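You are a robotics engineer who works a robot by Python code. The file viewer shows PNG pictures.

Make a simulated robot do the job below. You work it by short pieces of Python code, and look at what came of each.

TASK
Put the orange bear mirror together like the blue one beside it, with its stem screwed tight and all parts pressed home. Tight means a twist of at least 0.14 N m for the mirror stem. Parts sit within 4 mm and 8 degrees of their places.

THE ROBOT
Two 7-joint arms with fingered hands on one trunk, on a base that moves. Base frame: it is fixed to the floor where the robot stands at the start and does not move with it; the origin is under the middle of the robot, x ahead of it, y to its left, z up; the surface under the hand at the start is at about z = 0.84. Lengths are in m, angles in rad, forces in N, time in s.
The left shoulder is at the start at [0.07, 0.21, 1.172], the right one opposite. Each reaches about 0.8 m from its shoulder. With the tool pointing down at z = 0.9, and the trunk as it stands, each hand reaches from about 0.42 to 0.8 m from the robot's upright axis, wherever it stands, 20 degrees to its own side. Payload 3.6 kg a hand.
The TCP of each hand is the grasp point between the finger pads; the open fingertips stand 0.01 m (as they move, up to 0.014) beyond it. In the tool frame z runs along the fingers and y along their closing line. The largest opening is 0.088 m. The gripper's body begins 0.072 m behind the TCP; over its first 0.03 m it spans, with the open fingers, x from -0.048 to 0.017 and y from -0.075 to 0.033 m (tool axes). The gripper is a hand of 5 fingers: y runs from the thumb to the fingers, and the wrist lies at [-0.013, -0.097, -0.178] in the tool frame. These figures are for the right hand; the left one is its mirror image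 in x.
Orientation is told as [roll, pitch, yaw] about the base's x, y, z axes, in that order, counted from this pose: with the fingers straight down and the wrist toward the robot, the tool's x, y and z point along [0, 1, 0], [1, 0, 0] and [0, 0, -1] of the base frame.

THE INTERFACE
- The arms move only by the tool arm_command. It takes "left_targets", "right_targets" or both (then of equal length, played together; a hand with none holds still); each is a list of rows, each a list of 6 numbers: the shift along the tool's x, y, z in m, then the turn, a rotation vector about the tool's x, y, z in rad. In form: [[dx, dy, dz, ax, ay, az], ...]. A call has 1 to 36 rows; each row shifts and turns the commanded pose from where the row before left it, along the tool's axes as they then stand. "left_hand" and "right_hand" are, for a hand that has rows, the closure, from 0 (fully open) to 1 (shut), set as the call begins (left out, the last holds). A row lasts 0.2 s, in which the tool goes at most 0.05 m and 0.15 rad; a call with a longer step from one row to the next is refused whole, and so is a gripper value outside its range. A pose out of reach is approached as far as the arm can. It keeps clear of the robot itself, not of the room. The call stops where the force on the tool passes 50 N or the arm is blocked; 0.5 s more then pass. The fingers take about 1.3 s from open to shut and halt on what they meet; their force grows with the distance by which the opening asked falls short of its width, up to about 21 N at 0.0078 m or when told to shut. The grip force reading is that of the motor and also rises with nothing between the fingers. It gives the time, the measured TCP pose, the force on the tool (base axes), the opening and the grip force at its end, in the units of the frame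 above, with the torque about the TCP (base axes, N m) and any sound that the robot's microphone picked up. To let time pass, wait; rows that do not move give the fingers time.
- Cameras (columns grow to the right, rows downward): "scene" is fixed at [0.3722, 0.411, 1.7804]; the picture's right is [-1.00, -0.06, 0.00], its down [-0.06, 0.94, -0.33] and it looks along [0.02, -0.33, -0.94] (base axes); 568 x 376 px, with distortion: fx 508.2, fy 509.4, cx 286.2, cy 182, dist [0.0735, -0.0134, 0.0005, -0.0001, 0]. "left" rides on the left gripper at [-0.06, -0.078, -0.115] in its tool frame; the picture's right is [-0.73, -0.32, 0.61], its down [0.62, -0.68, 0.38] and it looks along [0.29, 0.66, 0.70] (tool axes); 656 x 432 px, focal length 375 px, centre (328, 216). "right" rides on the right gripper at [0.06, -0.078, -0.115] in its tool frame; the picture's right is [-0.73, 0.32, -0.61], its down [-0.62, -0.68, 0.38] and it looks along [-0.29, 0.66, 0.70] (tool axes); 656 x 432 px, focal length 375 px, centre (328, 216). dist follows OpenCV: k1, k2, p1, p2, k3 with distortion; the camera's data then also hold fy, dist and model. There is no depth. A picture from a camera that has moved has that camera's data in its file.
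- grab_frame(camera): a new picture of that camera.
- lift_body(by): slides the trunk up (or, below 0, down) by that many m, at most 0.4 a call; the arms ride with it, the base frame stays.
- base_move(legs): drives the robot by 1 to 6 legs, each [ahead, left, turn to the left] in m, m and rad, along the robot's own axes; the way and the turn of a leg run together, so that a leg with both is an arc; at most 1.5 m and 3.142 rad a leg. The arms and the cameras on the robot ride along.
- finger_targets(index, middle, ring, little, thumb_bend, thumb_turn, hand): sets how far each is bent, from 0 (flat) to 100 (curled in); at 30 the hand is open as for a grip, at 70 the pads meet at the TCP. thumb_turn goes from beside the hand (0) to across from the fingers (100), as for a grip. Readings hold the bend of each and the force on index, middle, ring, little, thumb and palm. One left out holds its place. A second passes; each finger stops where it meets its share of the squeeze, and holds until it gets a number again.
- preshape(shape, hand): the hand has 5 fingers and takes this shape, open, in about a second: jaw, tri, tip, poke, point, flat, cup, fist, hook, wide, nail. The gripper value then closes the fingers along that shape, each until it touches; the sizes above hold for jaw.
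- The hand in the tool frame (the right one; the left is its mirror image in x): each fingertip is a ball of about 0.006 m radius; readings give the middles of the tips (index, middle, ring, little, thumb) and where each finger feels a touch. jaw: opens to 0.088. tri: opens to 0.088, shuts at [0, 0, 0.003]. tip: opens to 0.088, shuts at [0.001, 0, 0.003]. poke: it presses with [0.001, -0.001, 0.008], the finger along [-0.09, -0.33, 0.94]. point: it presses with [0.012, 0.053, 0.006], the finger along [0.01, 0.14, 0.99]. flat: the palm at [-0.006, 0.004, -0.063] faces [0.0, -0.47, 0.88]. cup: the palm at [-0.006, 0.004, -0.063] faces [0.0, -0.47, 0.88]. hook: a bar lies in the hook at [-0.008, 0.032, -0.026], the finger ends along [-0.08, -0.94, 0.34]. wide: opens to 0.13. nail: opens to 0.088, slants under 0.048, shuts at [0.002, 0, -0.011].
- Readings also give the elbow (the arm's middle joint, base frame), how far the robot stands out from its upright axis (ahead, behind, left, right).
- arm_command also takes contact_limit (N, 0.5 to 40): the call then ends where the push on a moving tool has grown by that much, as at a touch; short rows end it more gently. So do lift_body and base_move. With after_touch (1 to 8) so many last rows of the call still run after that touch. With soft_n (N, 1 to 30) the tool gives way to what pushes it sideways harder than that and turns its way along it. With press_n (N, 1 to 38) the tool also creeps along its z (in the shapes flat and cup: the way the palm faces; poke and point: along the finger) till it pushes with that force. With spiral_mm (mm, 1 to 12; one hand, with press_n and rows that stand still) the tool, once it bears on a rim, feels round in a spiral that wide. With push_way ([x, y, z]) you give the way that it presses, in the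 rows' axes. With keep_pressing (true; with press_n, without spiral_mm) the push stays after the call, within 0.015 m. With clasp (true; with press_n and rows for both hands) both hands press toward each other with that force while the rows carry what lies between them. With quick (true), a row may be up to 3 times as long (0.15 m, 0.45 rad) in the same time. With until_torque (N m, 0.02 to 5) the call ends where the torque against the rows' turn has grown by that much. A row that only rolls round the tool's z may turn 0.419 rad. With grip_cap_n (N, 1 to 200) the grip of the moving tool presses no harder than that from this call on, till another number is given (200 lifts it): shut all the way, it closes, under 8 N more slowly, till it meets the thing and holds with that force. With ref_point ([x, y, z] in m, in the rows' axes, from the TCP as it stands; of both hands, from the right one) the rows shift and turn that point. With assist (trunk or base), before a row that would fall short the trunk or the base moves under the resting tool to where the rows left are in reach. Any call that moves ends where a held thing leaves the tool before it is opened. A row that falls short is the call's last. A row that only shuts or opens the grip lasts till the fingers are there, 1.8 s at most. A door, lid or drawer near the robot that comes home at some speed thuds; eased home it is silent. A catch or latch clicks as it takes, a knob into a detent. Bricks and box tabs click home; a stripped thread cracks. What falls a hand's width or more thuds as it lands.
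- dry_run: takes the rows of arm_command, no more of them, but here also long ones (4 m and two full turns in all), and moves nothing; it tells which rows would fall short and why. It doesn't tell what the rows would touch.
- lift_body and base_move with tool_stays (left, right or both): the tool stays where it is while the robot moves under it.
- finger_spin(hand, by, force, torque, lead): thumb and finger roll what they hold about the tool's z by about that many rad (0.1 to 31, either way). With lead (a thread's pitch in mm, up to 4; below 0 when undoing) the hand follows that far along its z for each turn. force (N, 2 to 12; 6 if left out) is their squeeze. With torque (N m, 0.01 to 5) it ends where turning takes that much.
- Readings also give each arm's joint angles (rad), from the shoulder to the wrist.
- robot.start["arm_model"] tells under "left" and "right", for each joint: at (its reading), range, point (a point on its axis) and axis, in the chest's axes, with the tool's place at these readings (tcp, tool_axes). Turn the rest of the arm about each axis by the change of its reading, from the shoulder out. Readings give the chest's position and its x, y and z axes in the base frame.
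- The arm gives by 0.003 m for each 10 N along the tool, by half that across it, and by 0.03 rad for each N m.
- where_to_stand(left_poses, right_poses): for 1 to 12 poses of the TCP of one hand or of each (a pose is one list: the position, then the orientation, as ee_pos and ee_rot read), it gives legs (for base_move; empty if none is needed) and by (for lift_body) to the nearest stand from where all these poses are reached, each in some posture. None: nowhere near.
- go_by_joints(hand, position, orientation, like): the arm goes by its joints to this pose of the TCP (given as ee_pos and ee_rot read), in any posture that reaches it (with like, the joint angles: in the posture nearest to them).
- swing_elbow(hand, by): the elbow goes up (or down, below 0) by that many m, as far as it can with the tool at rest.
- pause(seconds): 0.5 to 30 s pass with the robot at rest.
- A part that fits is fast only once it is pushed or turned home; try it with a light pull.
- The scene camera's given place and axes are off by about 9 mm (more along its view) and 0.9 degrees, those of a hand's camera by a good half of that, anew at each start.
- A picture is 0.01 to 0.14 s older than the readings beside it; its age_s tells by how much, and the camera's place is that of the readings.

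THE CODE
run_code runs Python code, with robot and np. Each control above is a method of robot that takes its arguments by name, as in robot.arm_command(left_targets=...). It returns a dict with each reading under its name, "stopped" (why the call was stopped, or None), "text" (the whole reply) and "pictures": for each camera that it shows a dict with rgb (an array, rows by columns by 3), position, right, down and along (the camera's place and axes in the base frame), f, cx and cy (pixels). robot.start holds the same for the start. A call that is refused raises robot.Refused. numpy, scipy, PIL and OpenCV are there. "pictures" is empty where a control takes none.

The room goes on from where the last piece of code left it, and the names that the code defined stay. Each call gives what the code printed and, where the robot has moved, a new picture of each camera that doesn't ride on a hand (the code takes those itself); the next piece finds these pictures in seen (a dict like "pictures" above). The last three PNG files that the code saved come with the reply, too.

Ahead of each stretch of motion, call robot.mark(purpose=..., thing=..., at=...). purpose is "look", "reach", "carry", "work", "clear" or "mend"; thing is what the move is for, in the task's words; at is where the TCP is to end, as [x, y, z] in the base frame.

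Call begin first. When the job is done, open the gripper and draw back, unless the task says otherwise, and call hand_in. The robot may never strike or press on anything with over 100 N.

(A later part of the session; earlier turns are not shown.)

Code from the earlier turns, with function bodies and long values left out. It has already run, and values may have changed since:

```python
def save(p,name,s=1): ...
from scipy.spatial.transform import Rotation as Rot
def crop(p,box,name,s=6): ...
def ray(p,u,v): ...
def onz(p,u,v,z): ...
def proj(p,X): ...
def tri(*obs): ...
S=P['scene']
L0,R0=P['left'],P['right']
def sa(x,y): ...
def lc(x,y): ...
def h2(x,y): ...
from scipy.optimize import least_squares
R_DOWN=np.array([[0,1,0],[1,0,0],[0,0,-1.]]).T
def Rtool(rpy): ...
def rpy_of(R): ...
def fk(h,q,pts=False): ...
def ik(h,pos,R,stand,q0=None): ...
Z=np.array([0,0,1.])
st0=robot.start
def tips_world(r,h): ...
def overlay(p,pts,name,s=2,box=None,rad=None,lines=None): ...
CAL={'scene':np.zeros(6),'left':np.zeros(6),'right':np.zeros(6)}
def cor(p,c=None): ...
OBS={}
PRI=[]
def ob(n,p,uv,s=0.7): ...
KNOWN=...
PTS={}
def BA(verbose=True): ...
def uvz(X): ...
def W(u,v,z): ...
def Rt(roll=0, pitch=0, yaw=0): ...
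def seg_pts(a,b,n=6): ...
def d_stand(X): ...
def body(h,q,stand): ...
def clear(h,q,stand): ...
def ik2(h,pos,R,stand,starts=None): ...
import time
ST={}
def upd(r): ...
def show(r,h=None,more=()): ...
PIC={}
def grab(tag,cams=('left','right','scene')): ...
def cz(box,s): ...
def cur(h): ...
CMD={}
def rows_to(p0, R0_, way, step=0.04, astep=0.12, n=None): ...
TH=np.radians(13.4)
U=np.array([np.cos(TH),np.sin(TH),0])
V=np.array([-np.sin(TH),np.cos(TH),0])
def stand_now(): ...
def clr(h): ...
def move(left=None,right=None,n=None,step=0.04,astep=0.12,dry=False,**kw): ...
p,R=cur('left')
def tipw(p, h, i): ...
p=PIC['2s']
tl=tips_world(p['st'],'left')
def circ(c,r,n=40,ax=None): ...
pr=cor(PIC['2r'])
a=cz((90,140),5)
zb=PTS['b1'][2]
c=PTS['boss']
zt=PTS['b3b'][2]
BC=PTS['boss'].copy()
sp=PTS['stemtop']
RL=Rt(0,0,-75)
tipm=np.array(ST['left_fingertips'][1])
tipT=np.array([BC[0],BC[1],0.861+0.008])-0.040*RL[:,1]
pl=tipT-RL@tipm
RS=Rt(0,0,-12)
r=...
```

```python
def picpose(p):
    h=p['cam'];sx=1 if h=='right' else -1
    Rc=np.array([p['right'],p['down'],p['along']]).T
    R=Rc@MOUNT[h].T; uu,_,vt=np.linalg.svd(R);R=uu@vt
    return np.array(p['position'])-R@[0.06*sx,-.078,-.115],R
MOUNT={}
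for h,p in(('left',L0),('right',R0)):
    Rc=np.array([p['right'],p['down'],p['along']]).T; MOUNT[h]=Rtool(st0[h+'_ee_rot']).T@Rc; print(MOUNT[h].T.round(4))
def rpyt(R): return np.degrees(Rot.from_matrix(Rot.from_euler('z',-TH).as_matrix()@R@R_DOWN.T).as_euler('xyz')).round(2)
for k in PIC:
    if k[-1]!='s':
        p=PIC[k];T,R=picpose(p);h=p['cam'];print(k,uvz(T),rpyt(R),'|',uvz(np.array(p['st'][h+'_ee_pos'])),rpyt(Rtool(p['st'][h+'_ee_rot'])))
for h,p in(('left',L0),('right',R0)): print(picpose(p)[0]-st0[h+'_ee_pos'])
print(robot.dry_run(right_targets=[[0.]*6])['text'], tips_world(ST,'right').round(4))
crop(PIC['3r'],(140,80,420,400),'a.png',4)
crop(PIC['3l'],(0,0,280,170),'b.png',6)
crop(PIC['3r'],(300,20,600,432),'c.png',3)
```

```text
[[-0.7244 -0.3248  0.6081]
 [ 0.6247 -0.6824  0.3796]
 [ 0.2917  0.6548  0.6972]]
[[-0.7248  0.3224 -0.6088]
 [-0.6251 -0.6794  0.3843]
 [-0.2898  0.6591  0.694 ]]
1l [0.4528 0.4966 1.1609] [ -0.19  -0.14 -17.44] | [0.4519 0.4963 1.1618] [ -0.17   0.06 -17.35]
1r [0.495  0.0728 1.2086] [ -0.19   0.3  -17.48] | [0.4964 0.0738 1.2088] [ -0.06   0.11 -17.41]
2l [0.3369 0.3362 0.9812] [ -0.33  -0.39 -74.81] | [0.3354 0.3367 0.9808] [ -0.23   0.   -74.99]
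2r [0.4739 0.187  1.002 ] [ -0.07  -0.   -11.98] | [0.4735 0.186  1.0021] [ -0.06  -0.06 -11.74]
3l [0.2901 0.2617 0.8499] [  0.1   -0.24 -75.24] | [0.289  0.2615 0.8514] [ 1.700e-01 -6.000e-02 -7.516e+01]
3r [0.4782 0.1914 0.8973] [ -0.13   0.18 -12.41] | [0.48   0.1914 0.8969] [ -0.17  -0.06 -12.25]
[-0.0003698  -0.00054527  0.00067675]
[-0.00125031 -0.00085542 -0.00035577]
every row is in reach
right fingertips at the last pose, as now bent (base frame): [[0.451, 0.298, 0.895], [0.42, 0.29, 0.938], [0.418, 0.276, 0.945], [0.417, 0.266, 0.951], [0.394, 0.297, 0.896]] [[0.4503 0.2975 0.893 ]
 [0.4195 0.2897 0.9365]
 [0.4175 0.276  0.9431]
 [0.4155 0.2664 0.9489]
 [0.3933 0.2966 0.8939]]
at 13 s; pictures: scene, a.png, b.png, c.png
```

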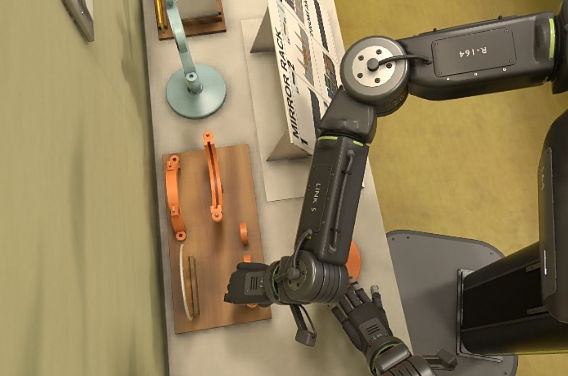

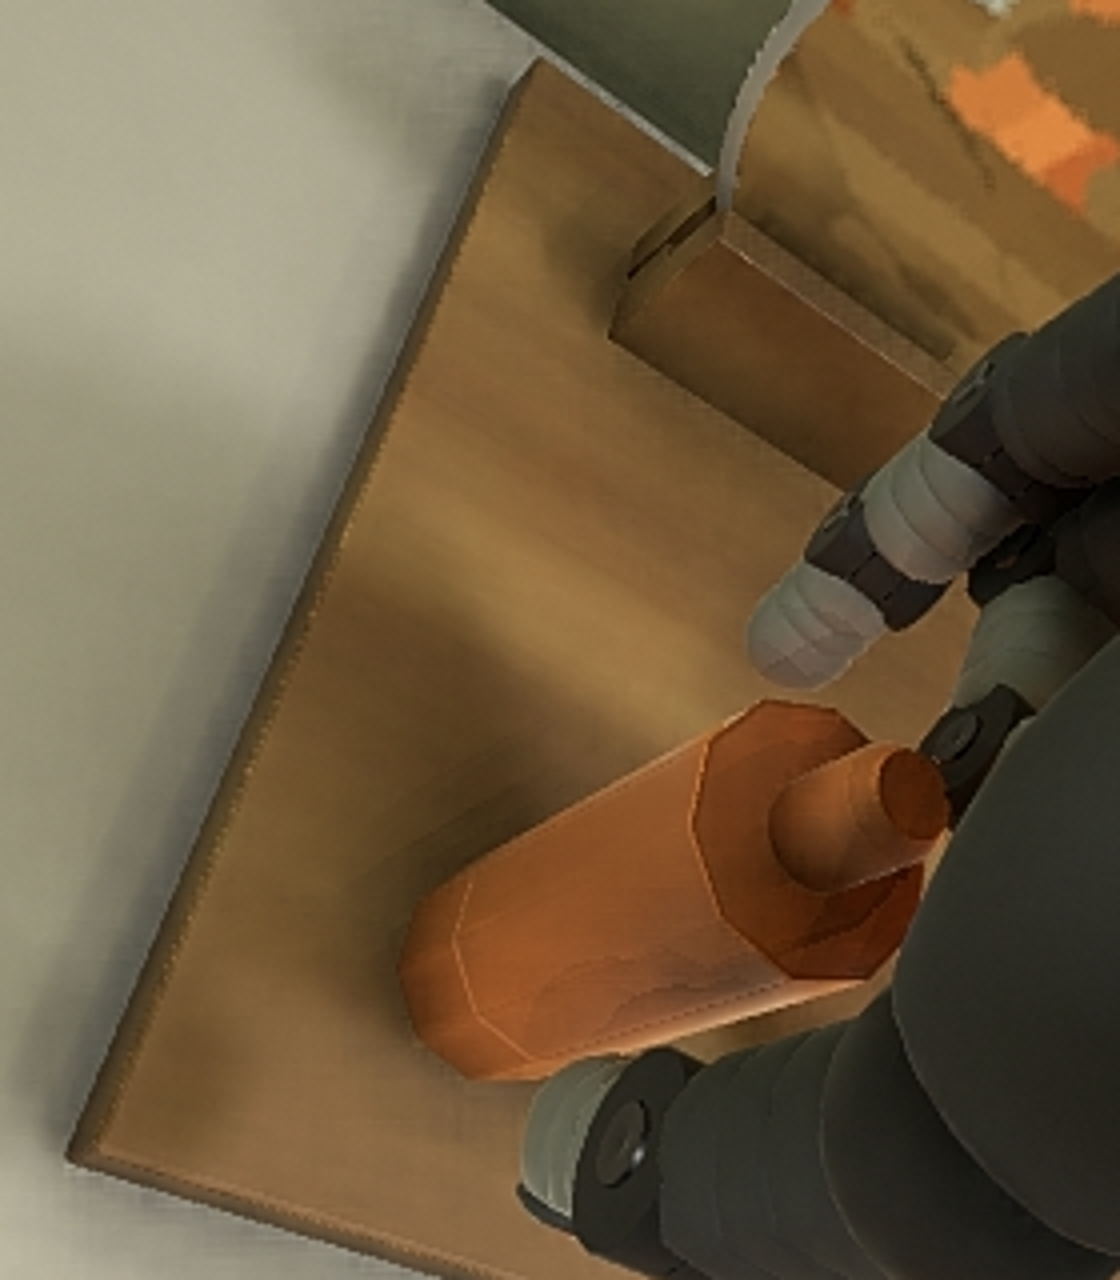

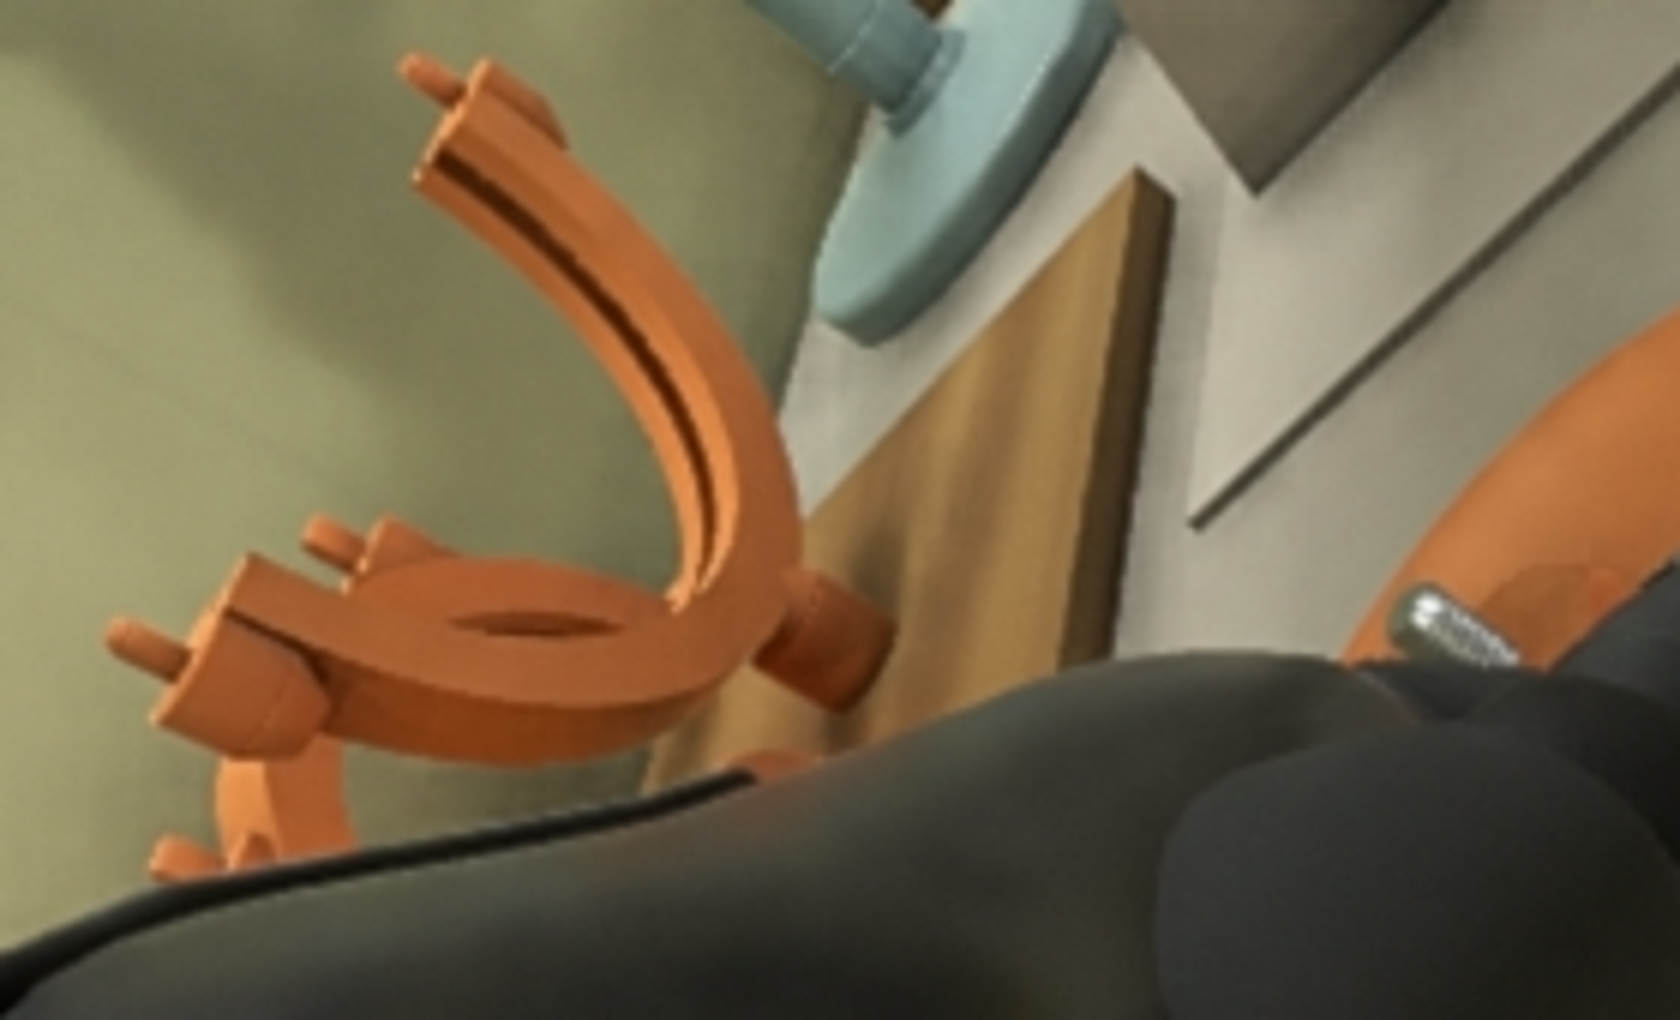

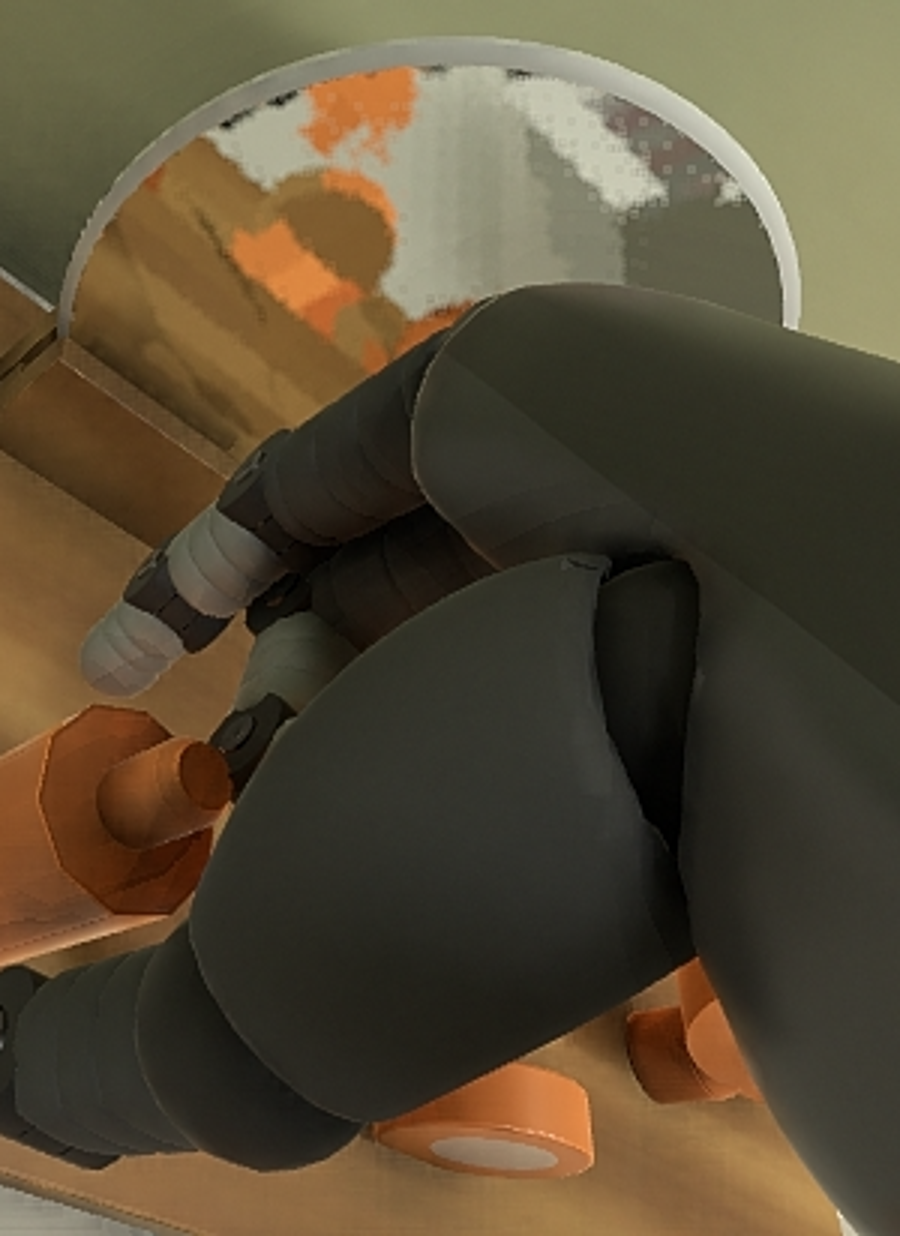

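```python
def fitmount():
    Ms=[];Mx=np.diag([-1,1,1.])
    for k,p in list(PIC.items()):
        if k[-1]=='s':continue
        h=p['cam'];M=Rtool(p['st'][h+'_ee_rot']).T@np.array([p['right'],p['down'],p['along']]).T
        Ms.append(M if h=='right' else Mx@M@Mx)
    uu,_,vt=np.linalg.svd(np.mean(Ms,0));MOUNT['right']=uu@vt;MOUNT['left']=Mx@MOUNT['right']@Mx
fitmount(); print(MOUNT['right'].T.round(4))
def tipw(p,h,i):
    T,R=picpose(p); return T+R@np.array(p['st'][h+'_fingertips'][i])
a=cz((140,80),4);p=PIC['3r']
for n,xy in dict(b4=(541,57),b3=(97,1148),b3b=(68,1158),rackL=(609,336),rackLt=(720,241),stempeg=(915,794)).items(): ob(n,p,a(*xy),1.0)
# top face centre from opposite corners
c=(np.array(a(763,700))+a(868,977))/2; print(c)
ob('stemtop',p,a(812,842),1.5)
KNOWN.append((p,tipw(p,'right',0),*a(803,635),1.5))
a=cz((0,0),6);p=PIC['3l']
for n,xy in dict(b2=(1138,166),gus=(1256,196),lowR=(407,64),lowL=(114,630),stud=(1408,603),st2=(1190,520)).items(): ob(n,p,a(*xy),1.0)
ob('st2',S,(267.2,201.2),1.0)
BA()
for k in('3r','3l'):
    T,R=picpose(PIC[k]);print(k,uvz(T),rpyt(R))
T,R=picpose(PIC['3r']);print('stemtop in tool',R.T@(PTS['stemtop']-T))
```

```text
[[-0.7251  0.3221 -0.6086]
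 [-0.6239 -0.6815  0.3826]
 [-0.2915  0.6571  0.6951]]
[343.375 289.125]
cost 55.20795633587025
scene [ 3.8 -6.6  6.1] [ 0.62  0.6  -1.22] sd [3.  3.1 1.9]
left [-5.4  6.8 -4.2] [-0.26 -0.07  0.09] sd [0.7 0.7 0.9]
right [-0.7  2.3 11.3] [0.66 0.48 0.39] sd [0.4 0.5 1.1]
stempeg [0.4247 0.2926 0.9154] uv 0.4809 0.1862 sd [0.8 0.6 1.1] [(-1.0, -0.4), (-0.0, -0.6), (-0.9, 1.5), (0.1, -0.2)]
upL [0.5635 0.1896 0.8627] uv 0.5921 0.0538 sd [1.2 0.8 1.6] [(0.3, -0.0), (0.0, 0.2), (0.2, -0.5), (0.1, 0.5)]
b4 [0.5499 0.3591 0.8489] uv 0.6182 0.2219 sd [1.  0.5 1. ] [(-0.2, 0.3), (-0.5, 0.4), (0.3, -0.2), (0.3, -1.2), (-0.8, 1.5), (0.1, 1.9), (0.2, -0.2)]
b3 [0.3847 0.3214 0.849 ] uv 0.4487 0.2235 sd [0.7 0.5 1.1] [(0.5, 0.3), (-0.2, 0.1), (-1.3, 1.9), (1.1, -0.3), (0.7, -1.0)]
b1 [0.6271 0.0289 0.8489] uv 0.6167 -0.1172 sd [1.2 0.9 1. ] [(-0.3, -0.1), (-0.4, 0.9), (0.4, -0.9)]
b2 [ 0.462  -0.0088  0.8485] uv 0.4474 -0.1156 sd [1.2 1.1 1.1] [(0.3, 0.1), (0.2, 0.3), (-1.8, -1.1)]
upR [0.5987 0.0415 0.8627] uv 0.592 -0.0984 sd [1.1 0.8 1.7] [(0.1, -0.0), (-0.2, 0.7), (0.2, -1.4)]
lowR [0.5272 0.0193 0.9442] uv 0.5173 -0.1034 sd [1.  0.9 1.2] [(0.0, 0.4), (0.8, 0.6), (0.9, 1.3), (-0.9, -0.2)]
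lowL [0.4915 0.1675 0.9442] uv 0.517 0.049 sd [1.1 0.8 1.2] [(0.3, -0.2), (0.0, -0.4), (-0.1, 0.1)]
rackL [0.5126 0.3246 0.849 ] uv 0.5739 0.197 sd [0.9 0.5 1. ] [(0.2, -0.5), (0.5, 0.3), (0.0, 0.4), (-0.7, 1.3), (0.7, -0.3)]
rackR [0.5351 0.2271 0.849 ] uv 0.5732 0.097 sd [1.1 0.7 1.1] [(0.5, -0.6), (-0.0, 0.5), (-0.3, 1.1)]
rackLt [0.5124 0.3245 0.8757] uv 0.5737 0.1969 sd [0.9 0.5 1. ] [(-0.0, -0.8), (0.6, 0.5), (-1.3, -1.6), (-0.5, 2.0), (-0.3, -0.0)]
stemtop [0.4247 0.2925 0.9016] uv 0.4809 0.1861 sd [0.8 0.6 1.4] [(-0.5, 1.0), (-0.6, -0.0), (0.2, -1.5)]
b3b [0.3846 0.3215 0.841 ] uv 0.4486 0.2236 sd [0.7 0.6 1.8] [(2.2, -0.3), (0.9, -0.7)]
gus [0.4232 0.0208 0.8405] uv 0.4165 -0.0778 sd [1.8 2.1 1.6] [(0.9, 0.9), (-0.6, -0.1), (-0.4, -0.7)]
stud [0.2927 0.2123 0.8723] uv 0.334 0.1386 sd [0.8 0.9 1. ] [(0.6, 0.4), (0.2, -0.1), (-0.6, -0.2)]
boss [0.2927 0.2123 0.8613] uv 0.3339 0.1387 sd [0.8 0.9 1.4] [(-0.1, 0.2), (-0.1, -0.4)]
st2 [0.413  0.1058 0.8402] uv 0.4263 0.0072 sd [1.8 1.8 1.5] [(0.0, -0.1), (-0.2, 0.2)]
[(0.0, 0.5), (0.2, 0.1), (-0.6, -2.3), (0.3, -2.5), (0.3, -0.4), (0.2, 0.5), (-0.5, -0.1), (-2.9, -4.8), (0.4, -0.7), (-0.0, 0.7), (0.7, 0.5), (-1.0, 0.1), (0.3, -0.2), (-0.7, 2.9)]
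3r [0.4786 0.1915 0.8974] [ -0.1    0.06 -12.3 ]
3l [0.29   0.2621 0.8497] [ 1.600e-01 -3.000e-02 -7.529e+01]
stemtop in tool [-0.00477109  0.00333907 -0.00416801]
at 13 s; pictures: none, as the robot has not moved
```

```python
PIC['0s']=S;PIC['0l']=L0;PIC['0r']=R0
for p in(S,L0,R0): p['st']=dict(st0)
for k,p in PIC.items(): p['tag']=k
fitmount()
def nomcam(p):
    if 'Rn' not in p:
        Rn=np.array([p['right'],p['down'],p['along']]).T; uu,_,vt=np.linalg.svd(Rn); p['Rn']=uu@vt
    return np.array(p['position']),p['Rn']
NU={}  # per-picture error of the tool pose (shift, turn about the TCP), base axes
def toolpose(p,nu=None):
    T,R=picpose(p); e=(NU if nu is None else nu).get(p['tag'])
    if e is None: return T,R
    return T+e[:3],Rot.from_rotvec(e[3:]).as_matrix()@R
def camin(h,c=None):
    c=(CAL if c is None else c)[h]; sx=1 if h=='right' else -1
    return np.array([0.06*sx,-.078,-.115])+MOUNT[h]@c[:3],MOUNT[h]@Rot.from_rotvec(c[3:]).as_matrix()
def cor(p,c=None,nu=None):
    q={k:p[k] for k in('f','cx','cy','fy','dist','rgb','cam','tag') if k in p}
    if p['cam']=='scene':
        cc=(CAL if c is None else c)['scene'];o,Rn=nomcam(p); o=o+Rn@cc[:3];Rc=Rn@Rot.from_rotvec(cc[3:]).as_matrix()
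    else:
        T,R=toolpose(p,nu);t,M=camin(p['cam'],c);o=T+R@t;Rc=R@M
    q['position']=o;q['right'],q['down'],q['along']=Rc.T
    return q
def intool(p,c=None):
    q={k:p[k] for k in('f','cx','cy','rgb','cam','tag')}
    t,M=camin(p['cam'],c);q['position']=t;q['right'],q['down'],q['along']=M.T; return q
TIPS=[] # (pic, index, u, v, sig) for a hand's own camera
K2=[]
for p,X,u,v,s in KNOWN:
    if p['cam']=='scene': K2.append((p,X,u,v,s+0.3))
    else:
        T,R=picpose(p);tp=np.array(p['st'][p['cam']+'_fingertips']); i=int(np.argmin(np.linalg.norm(tp-R.T@(X-T),axis=1))); TIPS.append((p,tp[i],u,v,s))
KNOWN=K2
_pp=picpose
def picpose(p):
    if 'TR' not in p: p['TR']=_pp(p)
    return p['TR']
def grab(tag,cams=('left','right','scene')):
    for c in cams:
        p=robot.grab_frame(camera=c)['pictures'][c]; p['cam']=c;p['tag']=tag+c[0]
        p['st']=dict(ST); PIC[tag+c[0]]=p
    return [PIC[tag+c[0]] for c in cams]
def projn(q,X):
    X=np.atleast_2d(X)-q['position'];z=X@q['along'];x=X@q['right']/z;y=X@q['down']/z
    if 'dist' in q:
        k1,k2,p1,p2,k3=q['dist']; r2=x*x+y*y; k=1+k1*r2+k2*r2*r2
        x,y=x*k+2*p1*x*y+p2*(r2+2*x*x), y*k+p1*(r2+2*y*y)+2*p2*x*y
    return np.c_[q['f']*x+q['cx'],q.get('fy',q['f'])*y+q['cy']]
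def BA(verbose=True,only=None):
    names=list(OBS)
    for n in names:
        if n not in PTS:
            o=OBS[n]
            PTS[n]=tri(*[(cor(p),u,v) for p,u,v,s in o])[0] if len(o)>1 else onz(cor(o[0][0]),o[0][1],o[0][2],0.87)
    by={}
    for i,n in enumerate(names):
        for p,u,v,s in OBS[n]: by.setdefault(p['tag'],[]).append((i,u,v,s))
    by={k:np.array(v) for k,v in by.items()}
    tags=[k for k in by if k[-1]!='s']
    cams=['scene','left','right']
    sig={'scene':np.r_[.007,.007,.012,[.014]*3],'left':np.r_[.005,.005,.007,[.008]*3],'right':np.r_[.005,.005,.007,[.008]*3]}
    sn=np.r_[[.0007]*3,[.002]*3]; o1=18+3*len(names)
    def un(x): return {c:x[6*i:6*i+6] for i,c in enumerate(cams)},x[18:o1].reshape(-1,3),{k:x[o1+6*i:o1+6*i+6] for i,k in enumerate(tags)}
    def f(x):
        c,X,nu=un(x); r=[c[k]/sig[k] for k in cams]+[nu[k]/sn for k in tags]
        sc=cor(S,c)
        for k,a in by.items():
            q=sc if k[-1]=='s' else cor(PIC[k],c,nu)
            r.append(((projn(q,X[a[:,0].astype(int)])-a[:,1:3])/a[:,3:4]).ravel())
        for p,Xk,u,v,s in KNOWN: r.append((projn(sc,Xk)[0]-[u,v])/s)
        it={h:intool(PIC['0'+h[0]],c) for h in('left','right')}
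        for p,Xk,u,v,s in TIPS: r.append((projn(it[p['cam']],Xk)[0]-[u,v])/s)
        Xd=dict(zip(names,X))
        for g in PRI: r.append(np.array(g(Xd)))
        return np.concatenate(r)
    x0=np.r_[np.concatenate([CAL[c] for c in cams]),np.concatenate([PTS[n] for n in names]),np.concatenate([NU.get(k,np.zeros(6)) for k in tags])]
    s=least_squares(f,x0,x_scale=0.003,loss='soft_l1',f_scale=2,max_nfev=15,ftol=1e-5)
    c,X,nu=un(s.x); CAL.update(c); PTS.update(dict(zip(names,X))); NU.update(nu)
    sd=np.sqrt(np.diag(np.linalg.pinv(s.jac.T@s.jac)))
    if verbose:
        print('cost',round(s.cost,1))
        for i,k in enumerate(cams): print(k,(CAL[k][:3]*1000).round(1),np.degrees(CAL[k][3:]).round(2),'sd',(sd[6*i:6*i+3]*1000).round(1))
        for i,n in enumerate(names):
            if only is None or n in only:
                print(n,uvz(PTS[n]),'sd',(sd[18+3*i:21+3*i]*1000).round(1),' '.join('%s(%.1f,%.1f)'%(p['tag'],*(proj(cor(p),PTS[n])-[u,v])) for p,u,v,s_ in OBS[n]))
        print('tips',' '.join('%s(%.1f,%.1f)'%(p['tag'],*(proj(intool(p),Xk)-[u,v])) for p,Xk,u,v,s_ in TIPS))
        print('nu',' '.join('%s%s'%(k,np.r_[NU[k][:3]*1000,np.degrees(NU[k][3:])].round(1).tolist()) for k in tags[-6:]))
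for n in OBS: OBS[n]=[(p,u,v,min(s,0.7) if s<=1 and p['cam']!='scene' else s) for p,u,v,s in OBS[n]]
t0=time.time();BA();print(time.time()-t0)
T,R=toolpose(PIC['3r']);print(uvz(T),'stemtop in tool',R.T@(PTS['stemtop']-T))
sp=PTS['stemtop'];zb=PTS['b1'][2]
def stemlines(c,ax=Z,zb_=None):
    return [circ(c,.0128),circ(c-Z*(sp[2]-zb),.0128),circ(c+Z*(PTS['stempeg'][2]-sp[2]),.004),circ(c,.005)]
overlay(cor(PIC['3r']),[],'a.png',6,(220,220,400,380),lines=stemlines(sp))
overlay(cor(PIC['2r']),[],'b.png',6,(140,280,280,390),lines=stemlines(sp))
overlay(cor(PIC['2l']),[],'c.png',8,(240,170,330,260),lines=stemlines(sp))
```

```text
cost 29.1
scene [ 2.6 -6.7  5.2] [ 0.63  0.71 -1.15] sd [3.7 3.7 2.3]
left [-4.4  6.9 -4.7] [-0.2  -0.19  0.09] sd [0.8 0.8 1.3]
right [-0.6  2.5 11.5] [0.58 0.47 0.35] sd [0.6 0.7 1.4]
stempeg [0.4804 0.1866 0.9165] sd [1.  0.7 1.4] 0s(-0.8,-0.2) 0l(0.1,-0.4) 2r(-0.4,0.1) 3r(0.3,0.5)
upL [0.5924 0.0533 0.8616] sd [1.5 1.1 1.9] 0s(0.0,0.0) 0l(0.4,0.3) 1r(0.1,-0.1) 2r(0.2,-0.4)
b4 [0.6181 0.2215 0.8488] sd [1.3 0.8 1.4] 0s(-0.2,0.1) 0l(-0.1,0.4) 1r(0.1,0.3) 1l(0.0,-1.1) 2r(-0.0,0.4) 2l(-0.4,1.3) 3r(-0.1,-0.0)
b3 [0.4489 0.2232 0.8489] sd [0.9 0.7 1.4] 0s(0.3,0.1) 0l(0.1,-0.1) 2r(-0.2,-0.0) 2l(0.1,-0.6) 3r(-0.3,-0.2)
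b1 [ 0.6159 -0.1176  0.8488] sd [1.6 1.4 1.4] 0s(-0.2,-0.1) 0r(-0.3,0.2) 1r(0.2,-0.0)
b2 [ 0.4468 -0.1159  0.8487] sd [1.5 1.5 1.4] 0s(0.1,0.1) 2l(0.0,-0.1) 3l(-0.2,-0.1)
upR [ 0.5913 -0.099   0.8617] sd [1.6 1.3 1.9] 0s(0.2,0.0) 0r(0.1,0.2) 1r(-0.1,-0.4)
lowR [ 0.5163 -0.1031  0.9459] sd [1.3 1.2 1.5] 0s(0.2,0.3) 0r(0.4,0.1) 2l(0.0,0.2) 3l(-0.1,-0.1)
lowL [0.5168 0.0492 0.9459] sd [1.2 1.  1.4] 0s(0.2,-0.2) 1r(-0.0,-0.1) 3l(-0.0,0.1)
rackL [0.5738 0.1967 0.8489] sd [1.2 0.8 1.4] 1r(-0.1,-0.0) 1l(0.1,0.4) 0l(0.4,0.3) 2r(0.0,0.1) 3r(0.3,-0.1)
rackR [0.5732 0.0968 0.8489] sd [1.3 1.  1.4] 1r(0.2,-0.2) 0l(0.2,0.4) 2r(0.1,-0.1)
rackLt [0.5736 0.1966 0.8759] sd [1.2 0.8 1.4] 1r(-0.3,-0.3) 1l(0.1,0.5) 0l(-1.1,-1.8) 2r(0.4,0.7) 3r(-0.4,0.0)
stemtop [0.4803 0.1865 0.9026] sd [1.  0.7 1.6] 2r(-0.1,-0.3) 0l(-0.4,0.3) 3r(-0.0,-0.6)
b3b [0.4488 0.2234 0.8412] sd [1.  0.7 1.7] 2l(0.9,-0.6) 3r(0.3,-0.3)
gus [ 0.4158 -0.0769  0.8421] sd [1.8 2.2 1.7] 2l(0.2,0.2) 0s(-0.5,0.1) 3l(-0.1,-0.3)
stud [0.3332 0.139  0.8729] sd [1.  1.  1.2] 2l(-0.0,-0.1) 0s(0.4,-0.1) 3l(0.0,0.1)
boss [0.3332 0.139  0.861 ] sd [1.  1.1 1.6] 2l(-0.2,0.2) 0s(0.1,-0.2)
st2 [0.4257 0.0077 0.8419] sd [2.  1.9 1.6] 3l(0.0,-0.1) 0s(-0.2,0.2)
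tips 0l(-0.2,0.7) 0l(-0.1,0.3) 0r(-0.5,-1.0) 0r(0.5,-1.3) 0r(0.6,0.8) 0l(-4.0,-4.0) 2r(0.4,0.1) 3r(-0.7,2.1)
nu 3r[0.7, -0.0, 0.1, 0.0, -0.0, -0.0] 1r[0.5, 0.3, 0.2, 0.0, -0.1, 0.0] 1l[-0.1, -0.1, -0.1, -0.0, 0.0, -0.0] 2l[-0.5, -0.0, -0.4, 0.0, 0.1, 0.1] 0r[-0.4, -0.2, -0.1, -0.0, 0.1, 0.0] 3l[0.1, 0.0, 0.5, -0.1, -0.1, -0.0]
1.598332166671753
[0.4793 0.1913 0.8976] stemtop in tool [-0.00445529  0.00200962 -0.00503495]
at 13 s; pictures: a.png, b.png, c.png
```

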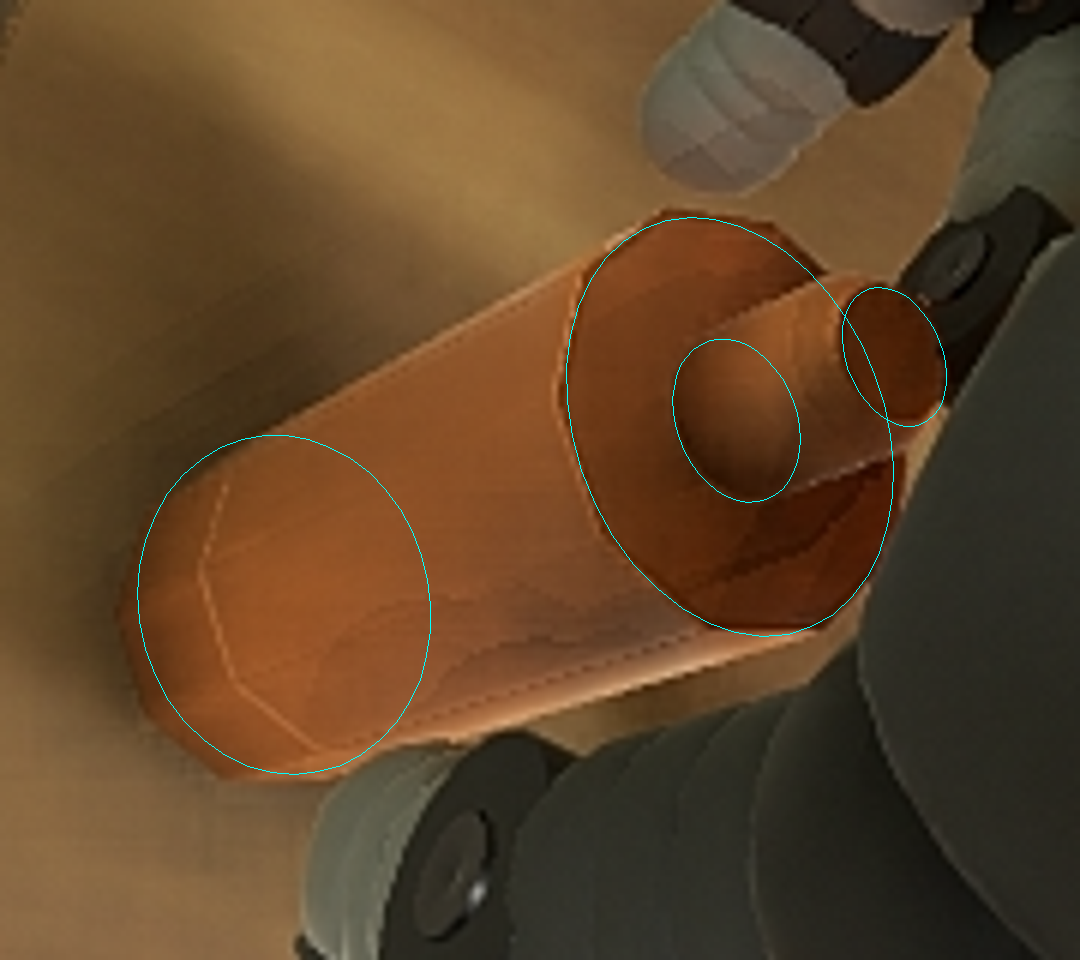

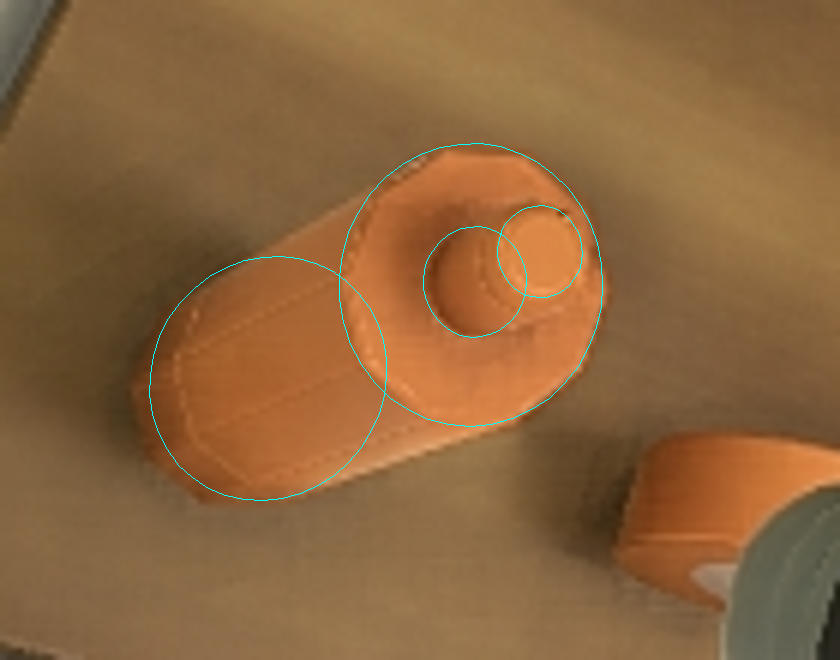

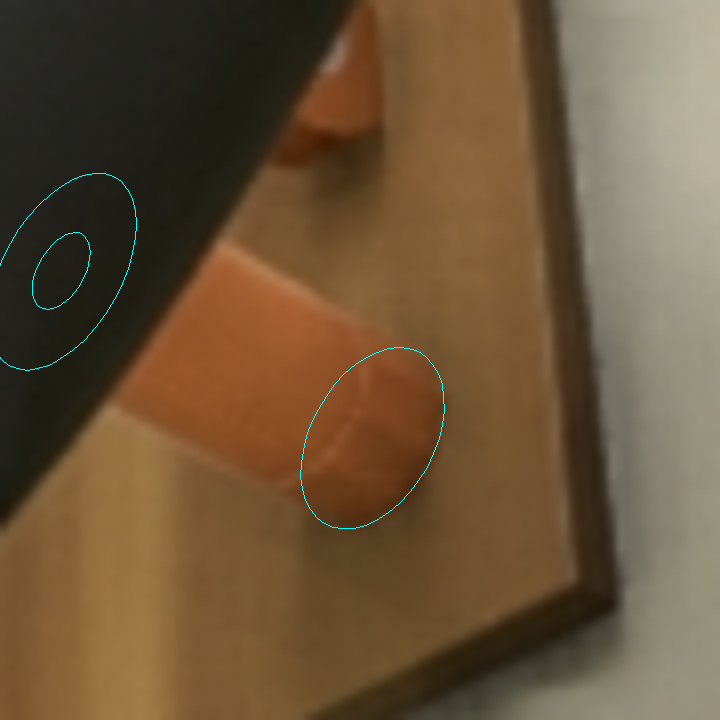

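```python
def rel(h,d,rv=(0,0,0)):
    p,R=CMD[h]; return (p+R@np.array(d,float),R@Rot.from_rotvec(rv).as_matrix())
def relw(h,du=0,dv=0,dz=0):
    p,R=CMD[h]; return (p+W(du,dv,dz),R)
CMD['right']=toolpose(PIC['3r']); CMD['left']=toolpose(PIC['3l'])
r=move(right=[rel('right',[-.004,.0012,.003])])
r=show(robot.arm_command(right_targets=[[0.]*6],right_hand=1.0,grip_cap_n=12),'right',['right_fingertips'])
grab('4',('right',))
robot.mark(purpose='work',thing='mirror base',at=[float(x) for x in CMD['left'][0]-[0,0,0.006]])
r=show(robot.arm_command(left_targets=[[0,0,0.003,0,0,0]]+[[0.]*6]*5,press_n=10,push_way=[0,0,1],keep_pressing=True),'left',['left_fingertips'])
grab('5'); save(PIC['5l'],'left.png',2); save(PIC['5r'],'right.png',2)
```

```text
t 13.5 stopped: None
right uvz [0.481  0.1862 0.8943] rpy [ -0.2  -0.1 -12.3] F [0.6, 0.3, -0.6] M [0.03, -0.01, -0.01] gap 0.0439 grip 0.1 ff [0.0, 0.1, 0.0, 0.0, 0.0, 0.0] q [1.318, -0.024, -1.782, 1.422, 0.674, -1.292, 1.588]
  > right joints allow a turn about the tool's z of: [0.698, -1.047]
t 15.4 stopped: None
right uvz [0.4811 0.1861 0.8945] rpy [ -0.2   0.  -12.3] F [-1.1, 1.3, 0.1] M [0.0, 0.05, 0.0] gap 0.0165 grip 11.9 ff [11.8, 0.0, 0.0, 0.0, 12.4, 0.0] q [1.318, -0.024, -1.782, 1.422, 0.675, -1.292, 1.588]
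  > left_mean force: [0.17, 0.23, -0.13]
  > right_mean force: [-0.2, 0.01, 0.25]
  > right_touch: [[0.0016, 0.0096, 0.0028], -, -, -, [-0.0001, -0.0144, 0.0034]]
  > right joints allow a turn about the tool's z of: [0.698, -1.047]
right_fingertips [[-0.0005, 0.0129, 0.0047], [-0.0086, -0.002, -0.0437], [-0.0212, -0.006, -0.0507], [-0.0299, -0.0068, -0.0558], [-0.0002, -0.0187, 0.0025]]
t 17.3 stopped: None
left uvz [0.2886 0.261  0.8373] rpy [  0.3  -1.4 -75. ] F [-1.4, 2.6, 8.3] M [-0.59, -0.42, 0.06] gap 0.0807 grip 0.2 ff [0.0, 7.7, 0.0, 0.0, 0.0, 0.1] q [-0.161, 0.927, -0.543, 2.335, 0.717, -0.923, -0.143]
  > left_mean force: [-1.07, 2.4, 4.47]
  > left_still pressing with: 10
  > left_touch: [-, [0.0089, 0.0918, -0.0157], -, -, -]
  > right_mean force: [-0.02, 0.16, -0.22]
  > right_touch: [[0.0006, 0.0099, 0.0032], -, -, -, [-0.0002, -0.0136, 0.0036]]
  > left joints allow a turn about the tool's z of: [1.222, -1.571]
left_fingertips [[-0.0106, 0.0815, -0.0235], [0.0088, 0.0911, -0.0185], [0.0269, 0.0816, -0.02], [0.0468, 0.0638, -0.0316], [-0.0342, 0.0482, -0.0402]]
at 17 s; pictures: scene, left.png, right.png
```

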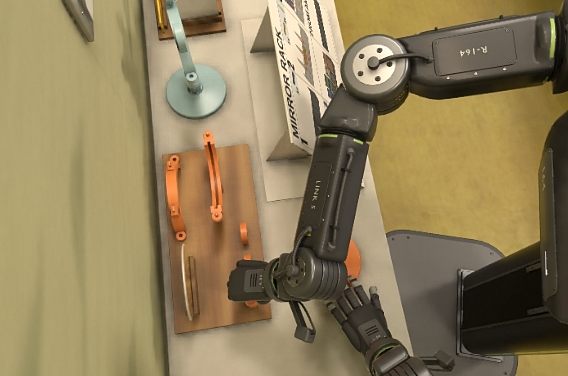

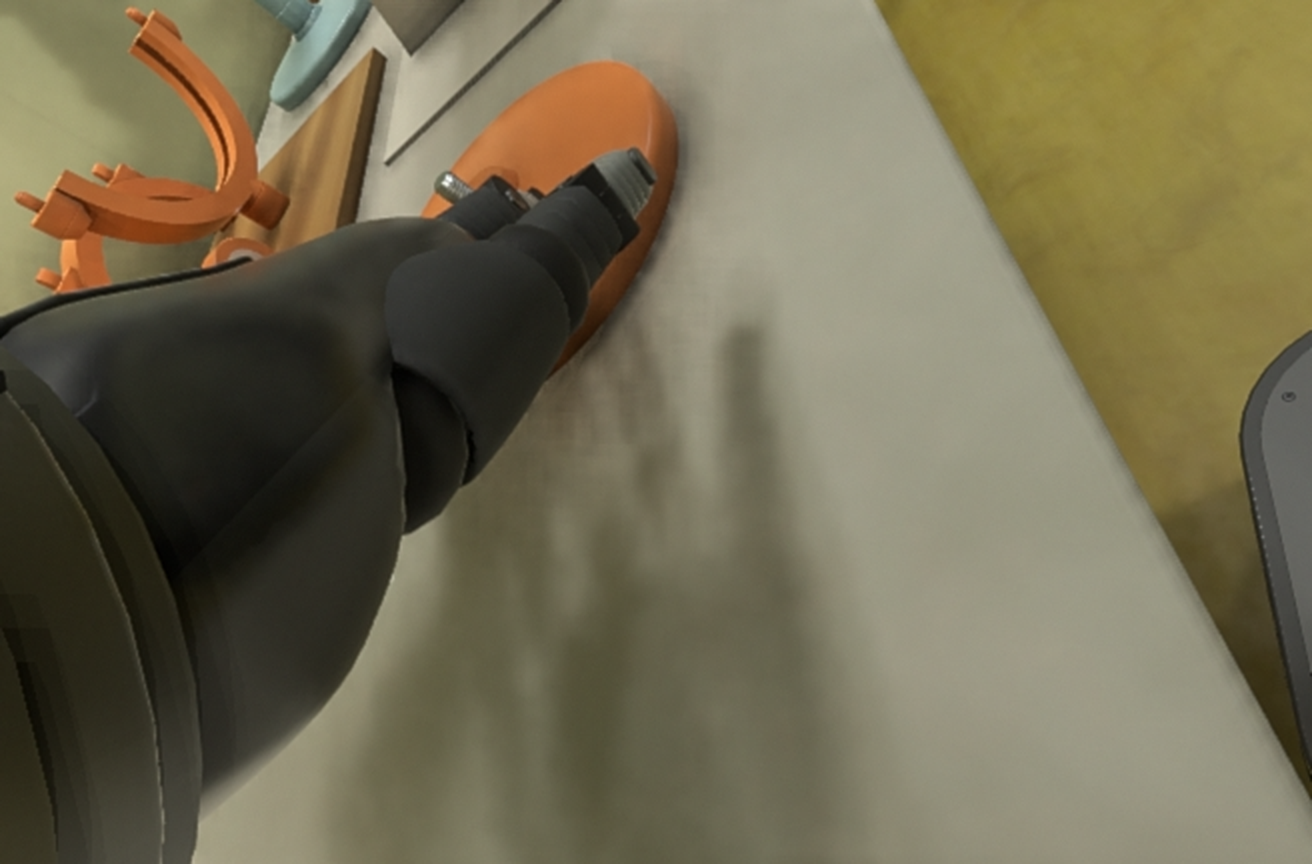

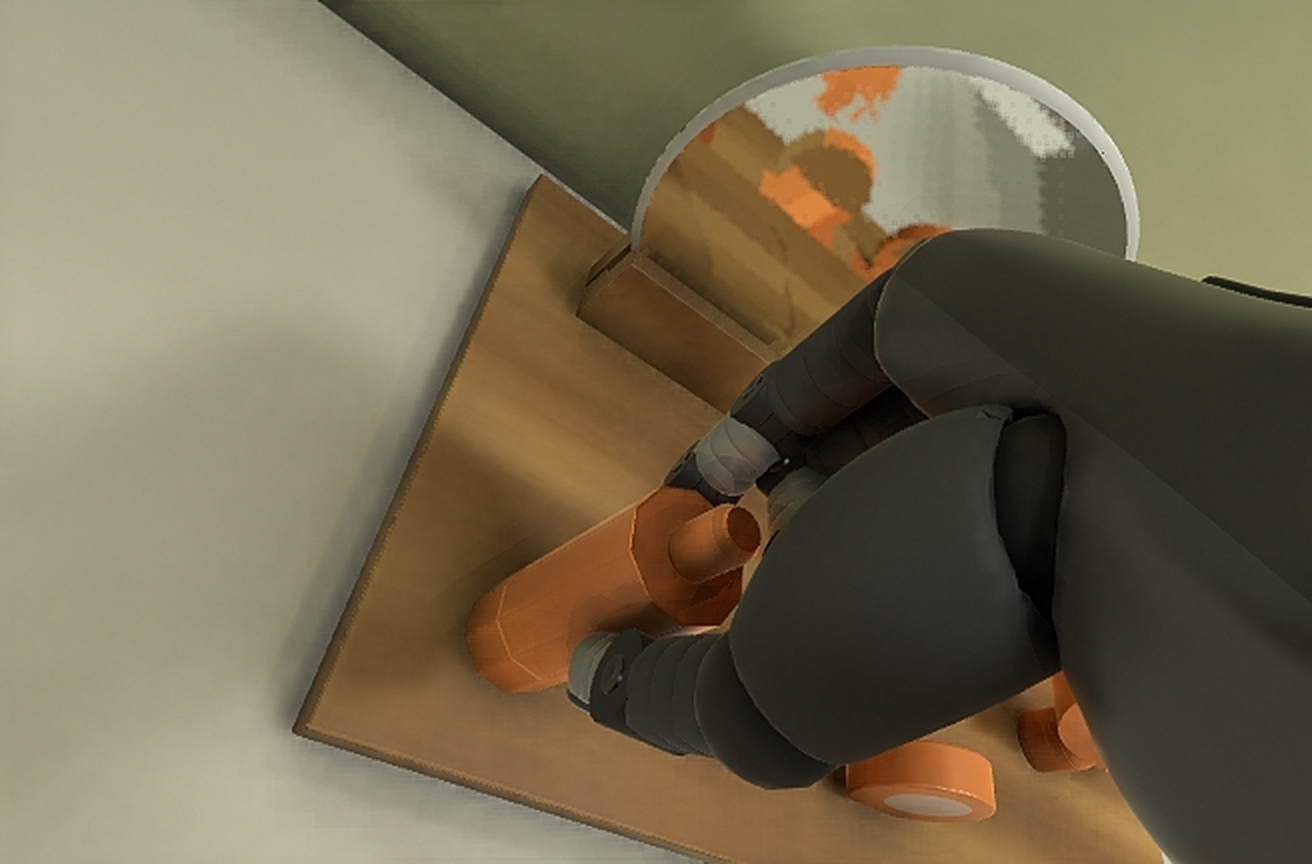

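```python
BC=PTS['boss'].copy()
for yw in(-40,-25,-10,5,20,35):
    q,e,m=ik('right',[BC[0],BC[1],.905],Rt(0,0,yw),stand_now(),ST['right_joint angles']);print(yw,round(e,2),round(m,2),np.round(clear('right',q,stand_now()),3))
RS=Rt(0,0,5); off=RS@np.array([0,-.002,0])
tgt=np.array([BC[0],BC[1],0.928])-off
robot.mark(purpose='carry',thing='mirror stem',at=[float(tgt[0]),float(tgt[1]),0.915])
CMD['right']=toolpose(PIC['5r'])
p,R=CMD['right']
r=move(right=[(p+[0,0,.018],R),(p+W(-.008,-.003,.045),R),(tgt+W(0.012,0.003,0.012),RS),(tgt,RS)],n=[2,1,5,2])
print(clr('right'),ST['left_ft_force'],ST['right_fingertips'])
grab('6'); crop(PIC['6l'],(120,0,360,160),'a.png',6); crop(PIC['6r'],(180,200,420,400),'b.png',6)
```

```text
-40 0.01 0.13 [0.132 0.129 0.049]
-25 0.01 0.15 [0.123 0.116 0.045]
-10 0.01 0.19 [0.111 0.102 0.049]
5 0.0 0.23 [0.097 0.087 0.058]
20 0.0 0.32 [0.085 0.07  0.074]
35 0.0 0.4 [0.075 0.054 0.094]
t 20.0 stopped: None
right uvz [0.3379 0.1387 0.9283] rpy [0.2 0.  5. ] F [-0.8, 0.0, -0.2] M [-0.03, 0.0, -0.03] gap 0.0165 grip 12.2 ff [11.7, 0.0, 0.0, 0.0, 12.1, 0.0] q [1.557, 0.293, -2.007, 2.169, 0.618, -1.269, 1.765]
  > left_still pressing with: 10
  > left_touch: [-, [0.0086, 0.0902, -0.0146], -, -, -]
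  > right_touch: [[0.001, 0.0098, 0.003], -, -, -, [0.0003, -0.0149, 0.003]]
  > right joints allow a turn about the tool's z of: [1.745, -1.222]
[0.103 0.093 0.061] [0.4, 0.8, 10.3] [[-0.0005, 0.0129, 0.0047], [-0.0068, -0.0023, -0.0491], [-0.0233, -0.0044, -0.0546], [-0.0312, -0.0053, -0.0591], [0.0011, -0.0187, 0.0028]]
at 20 s; pictures: scene, a.png, b.png
```

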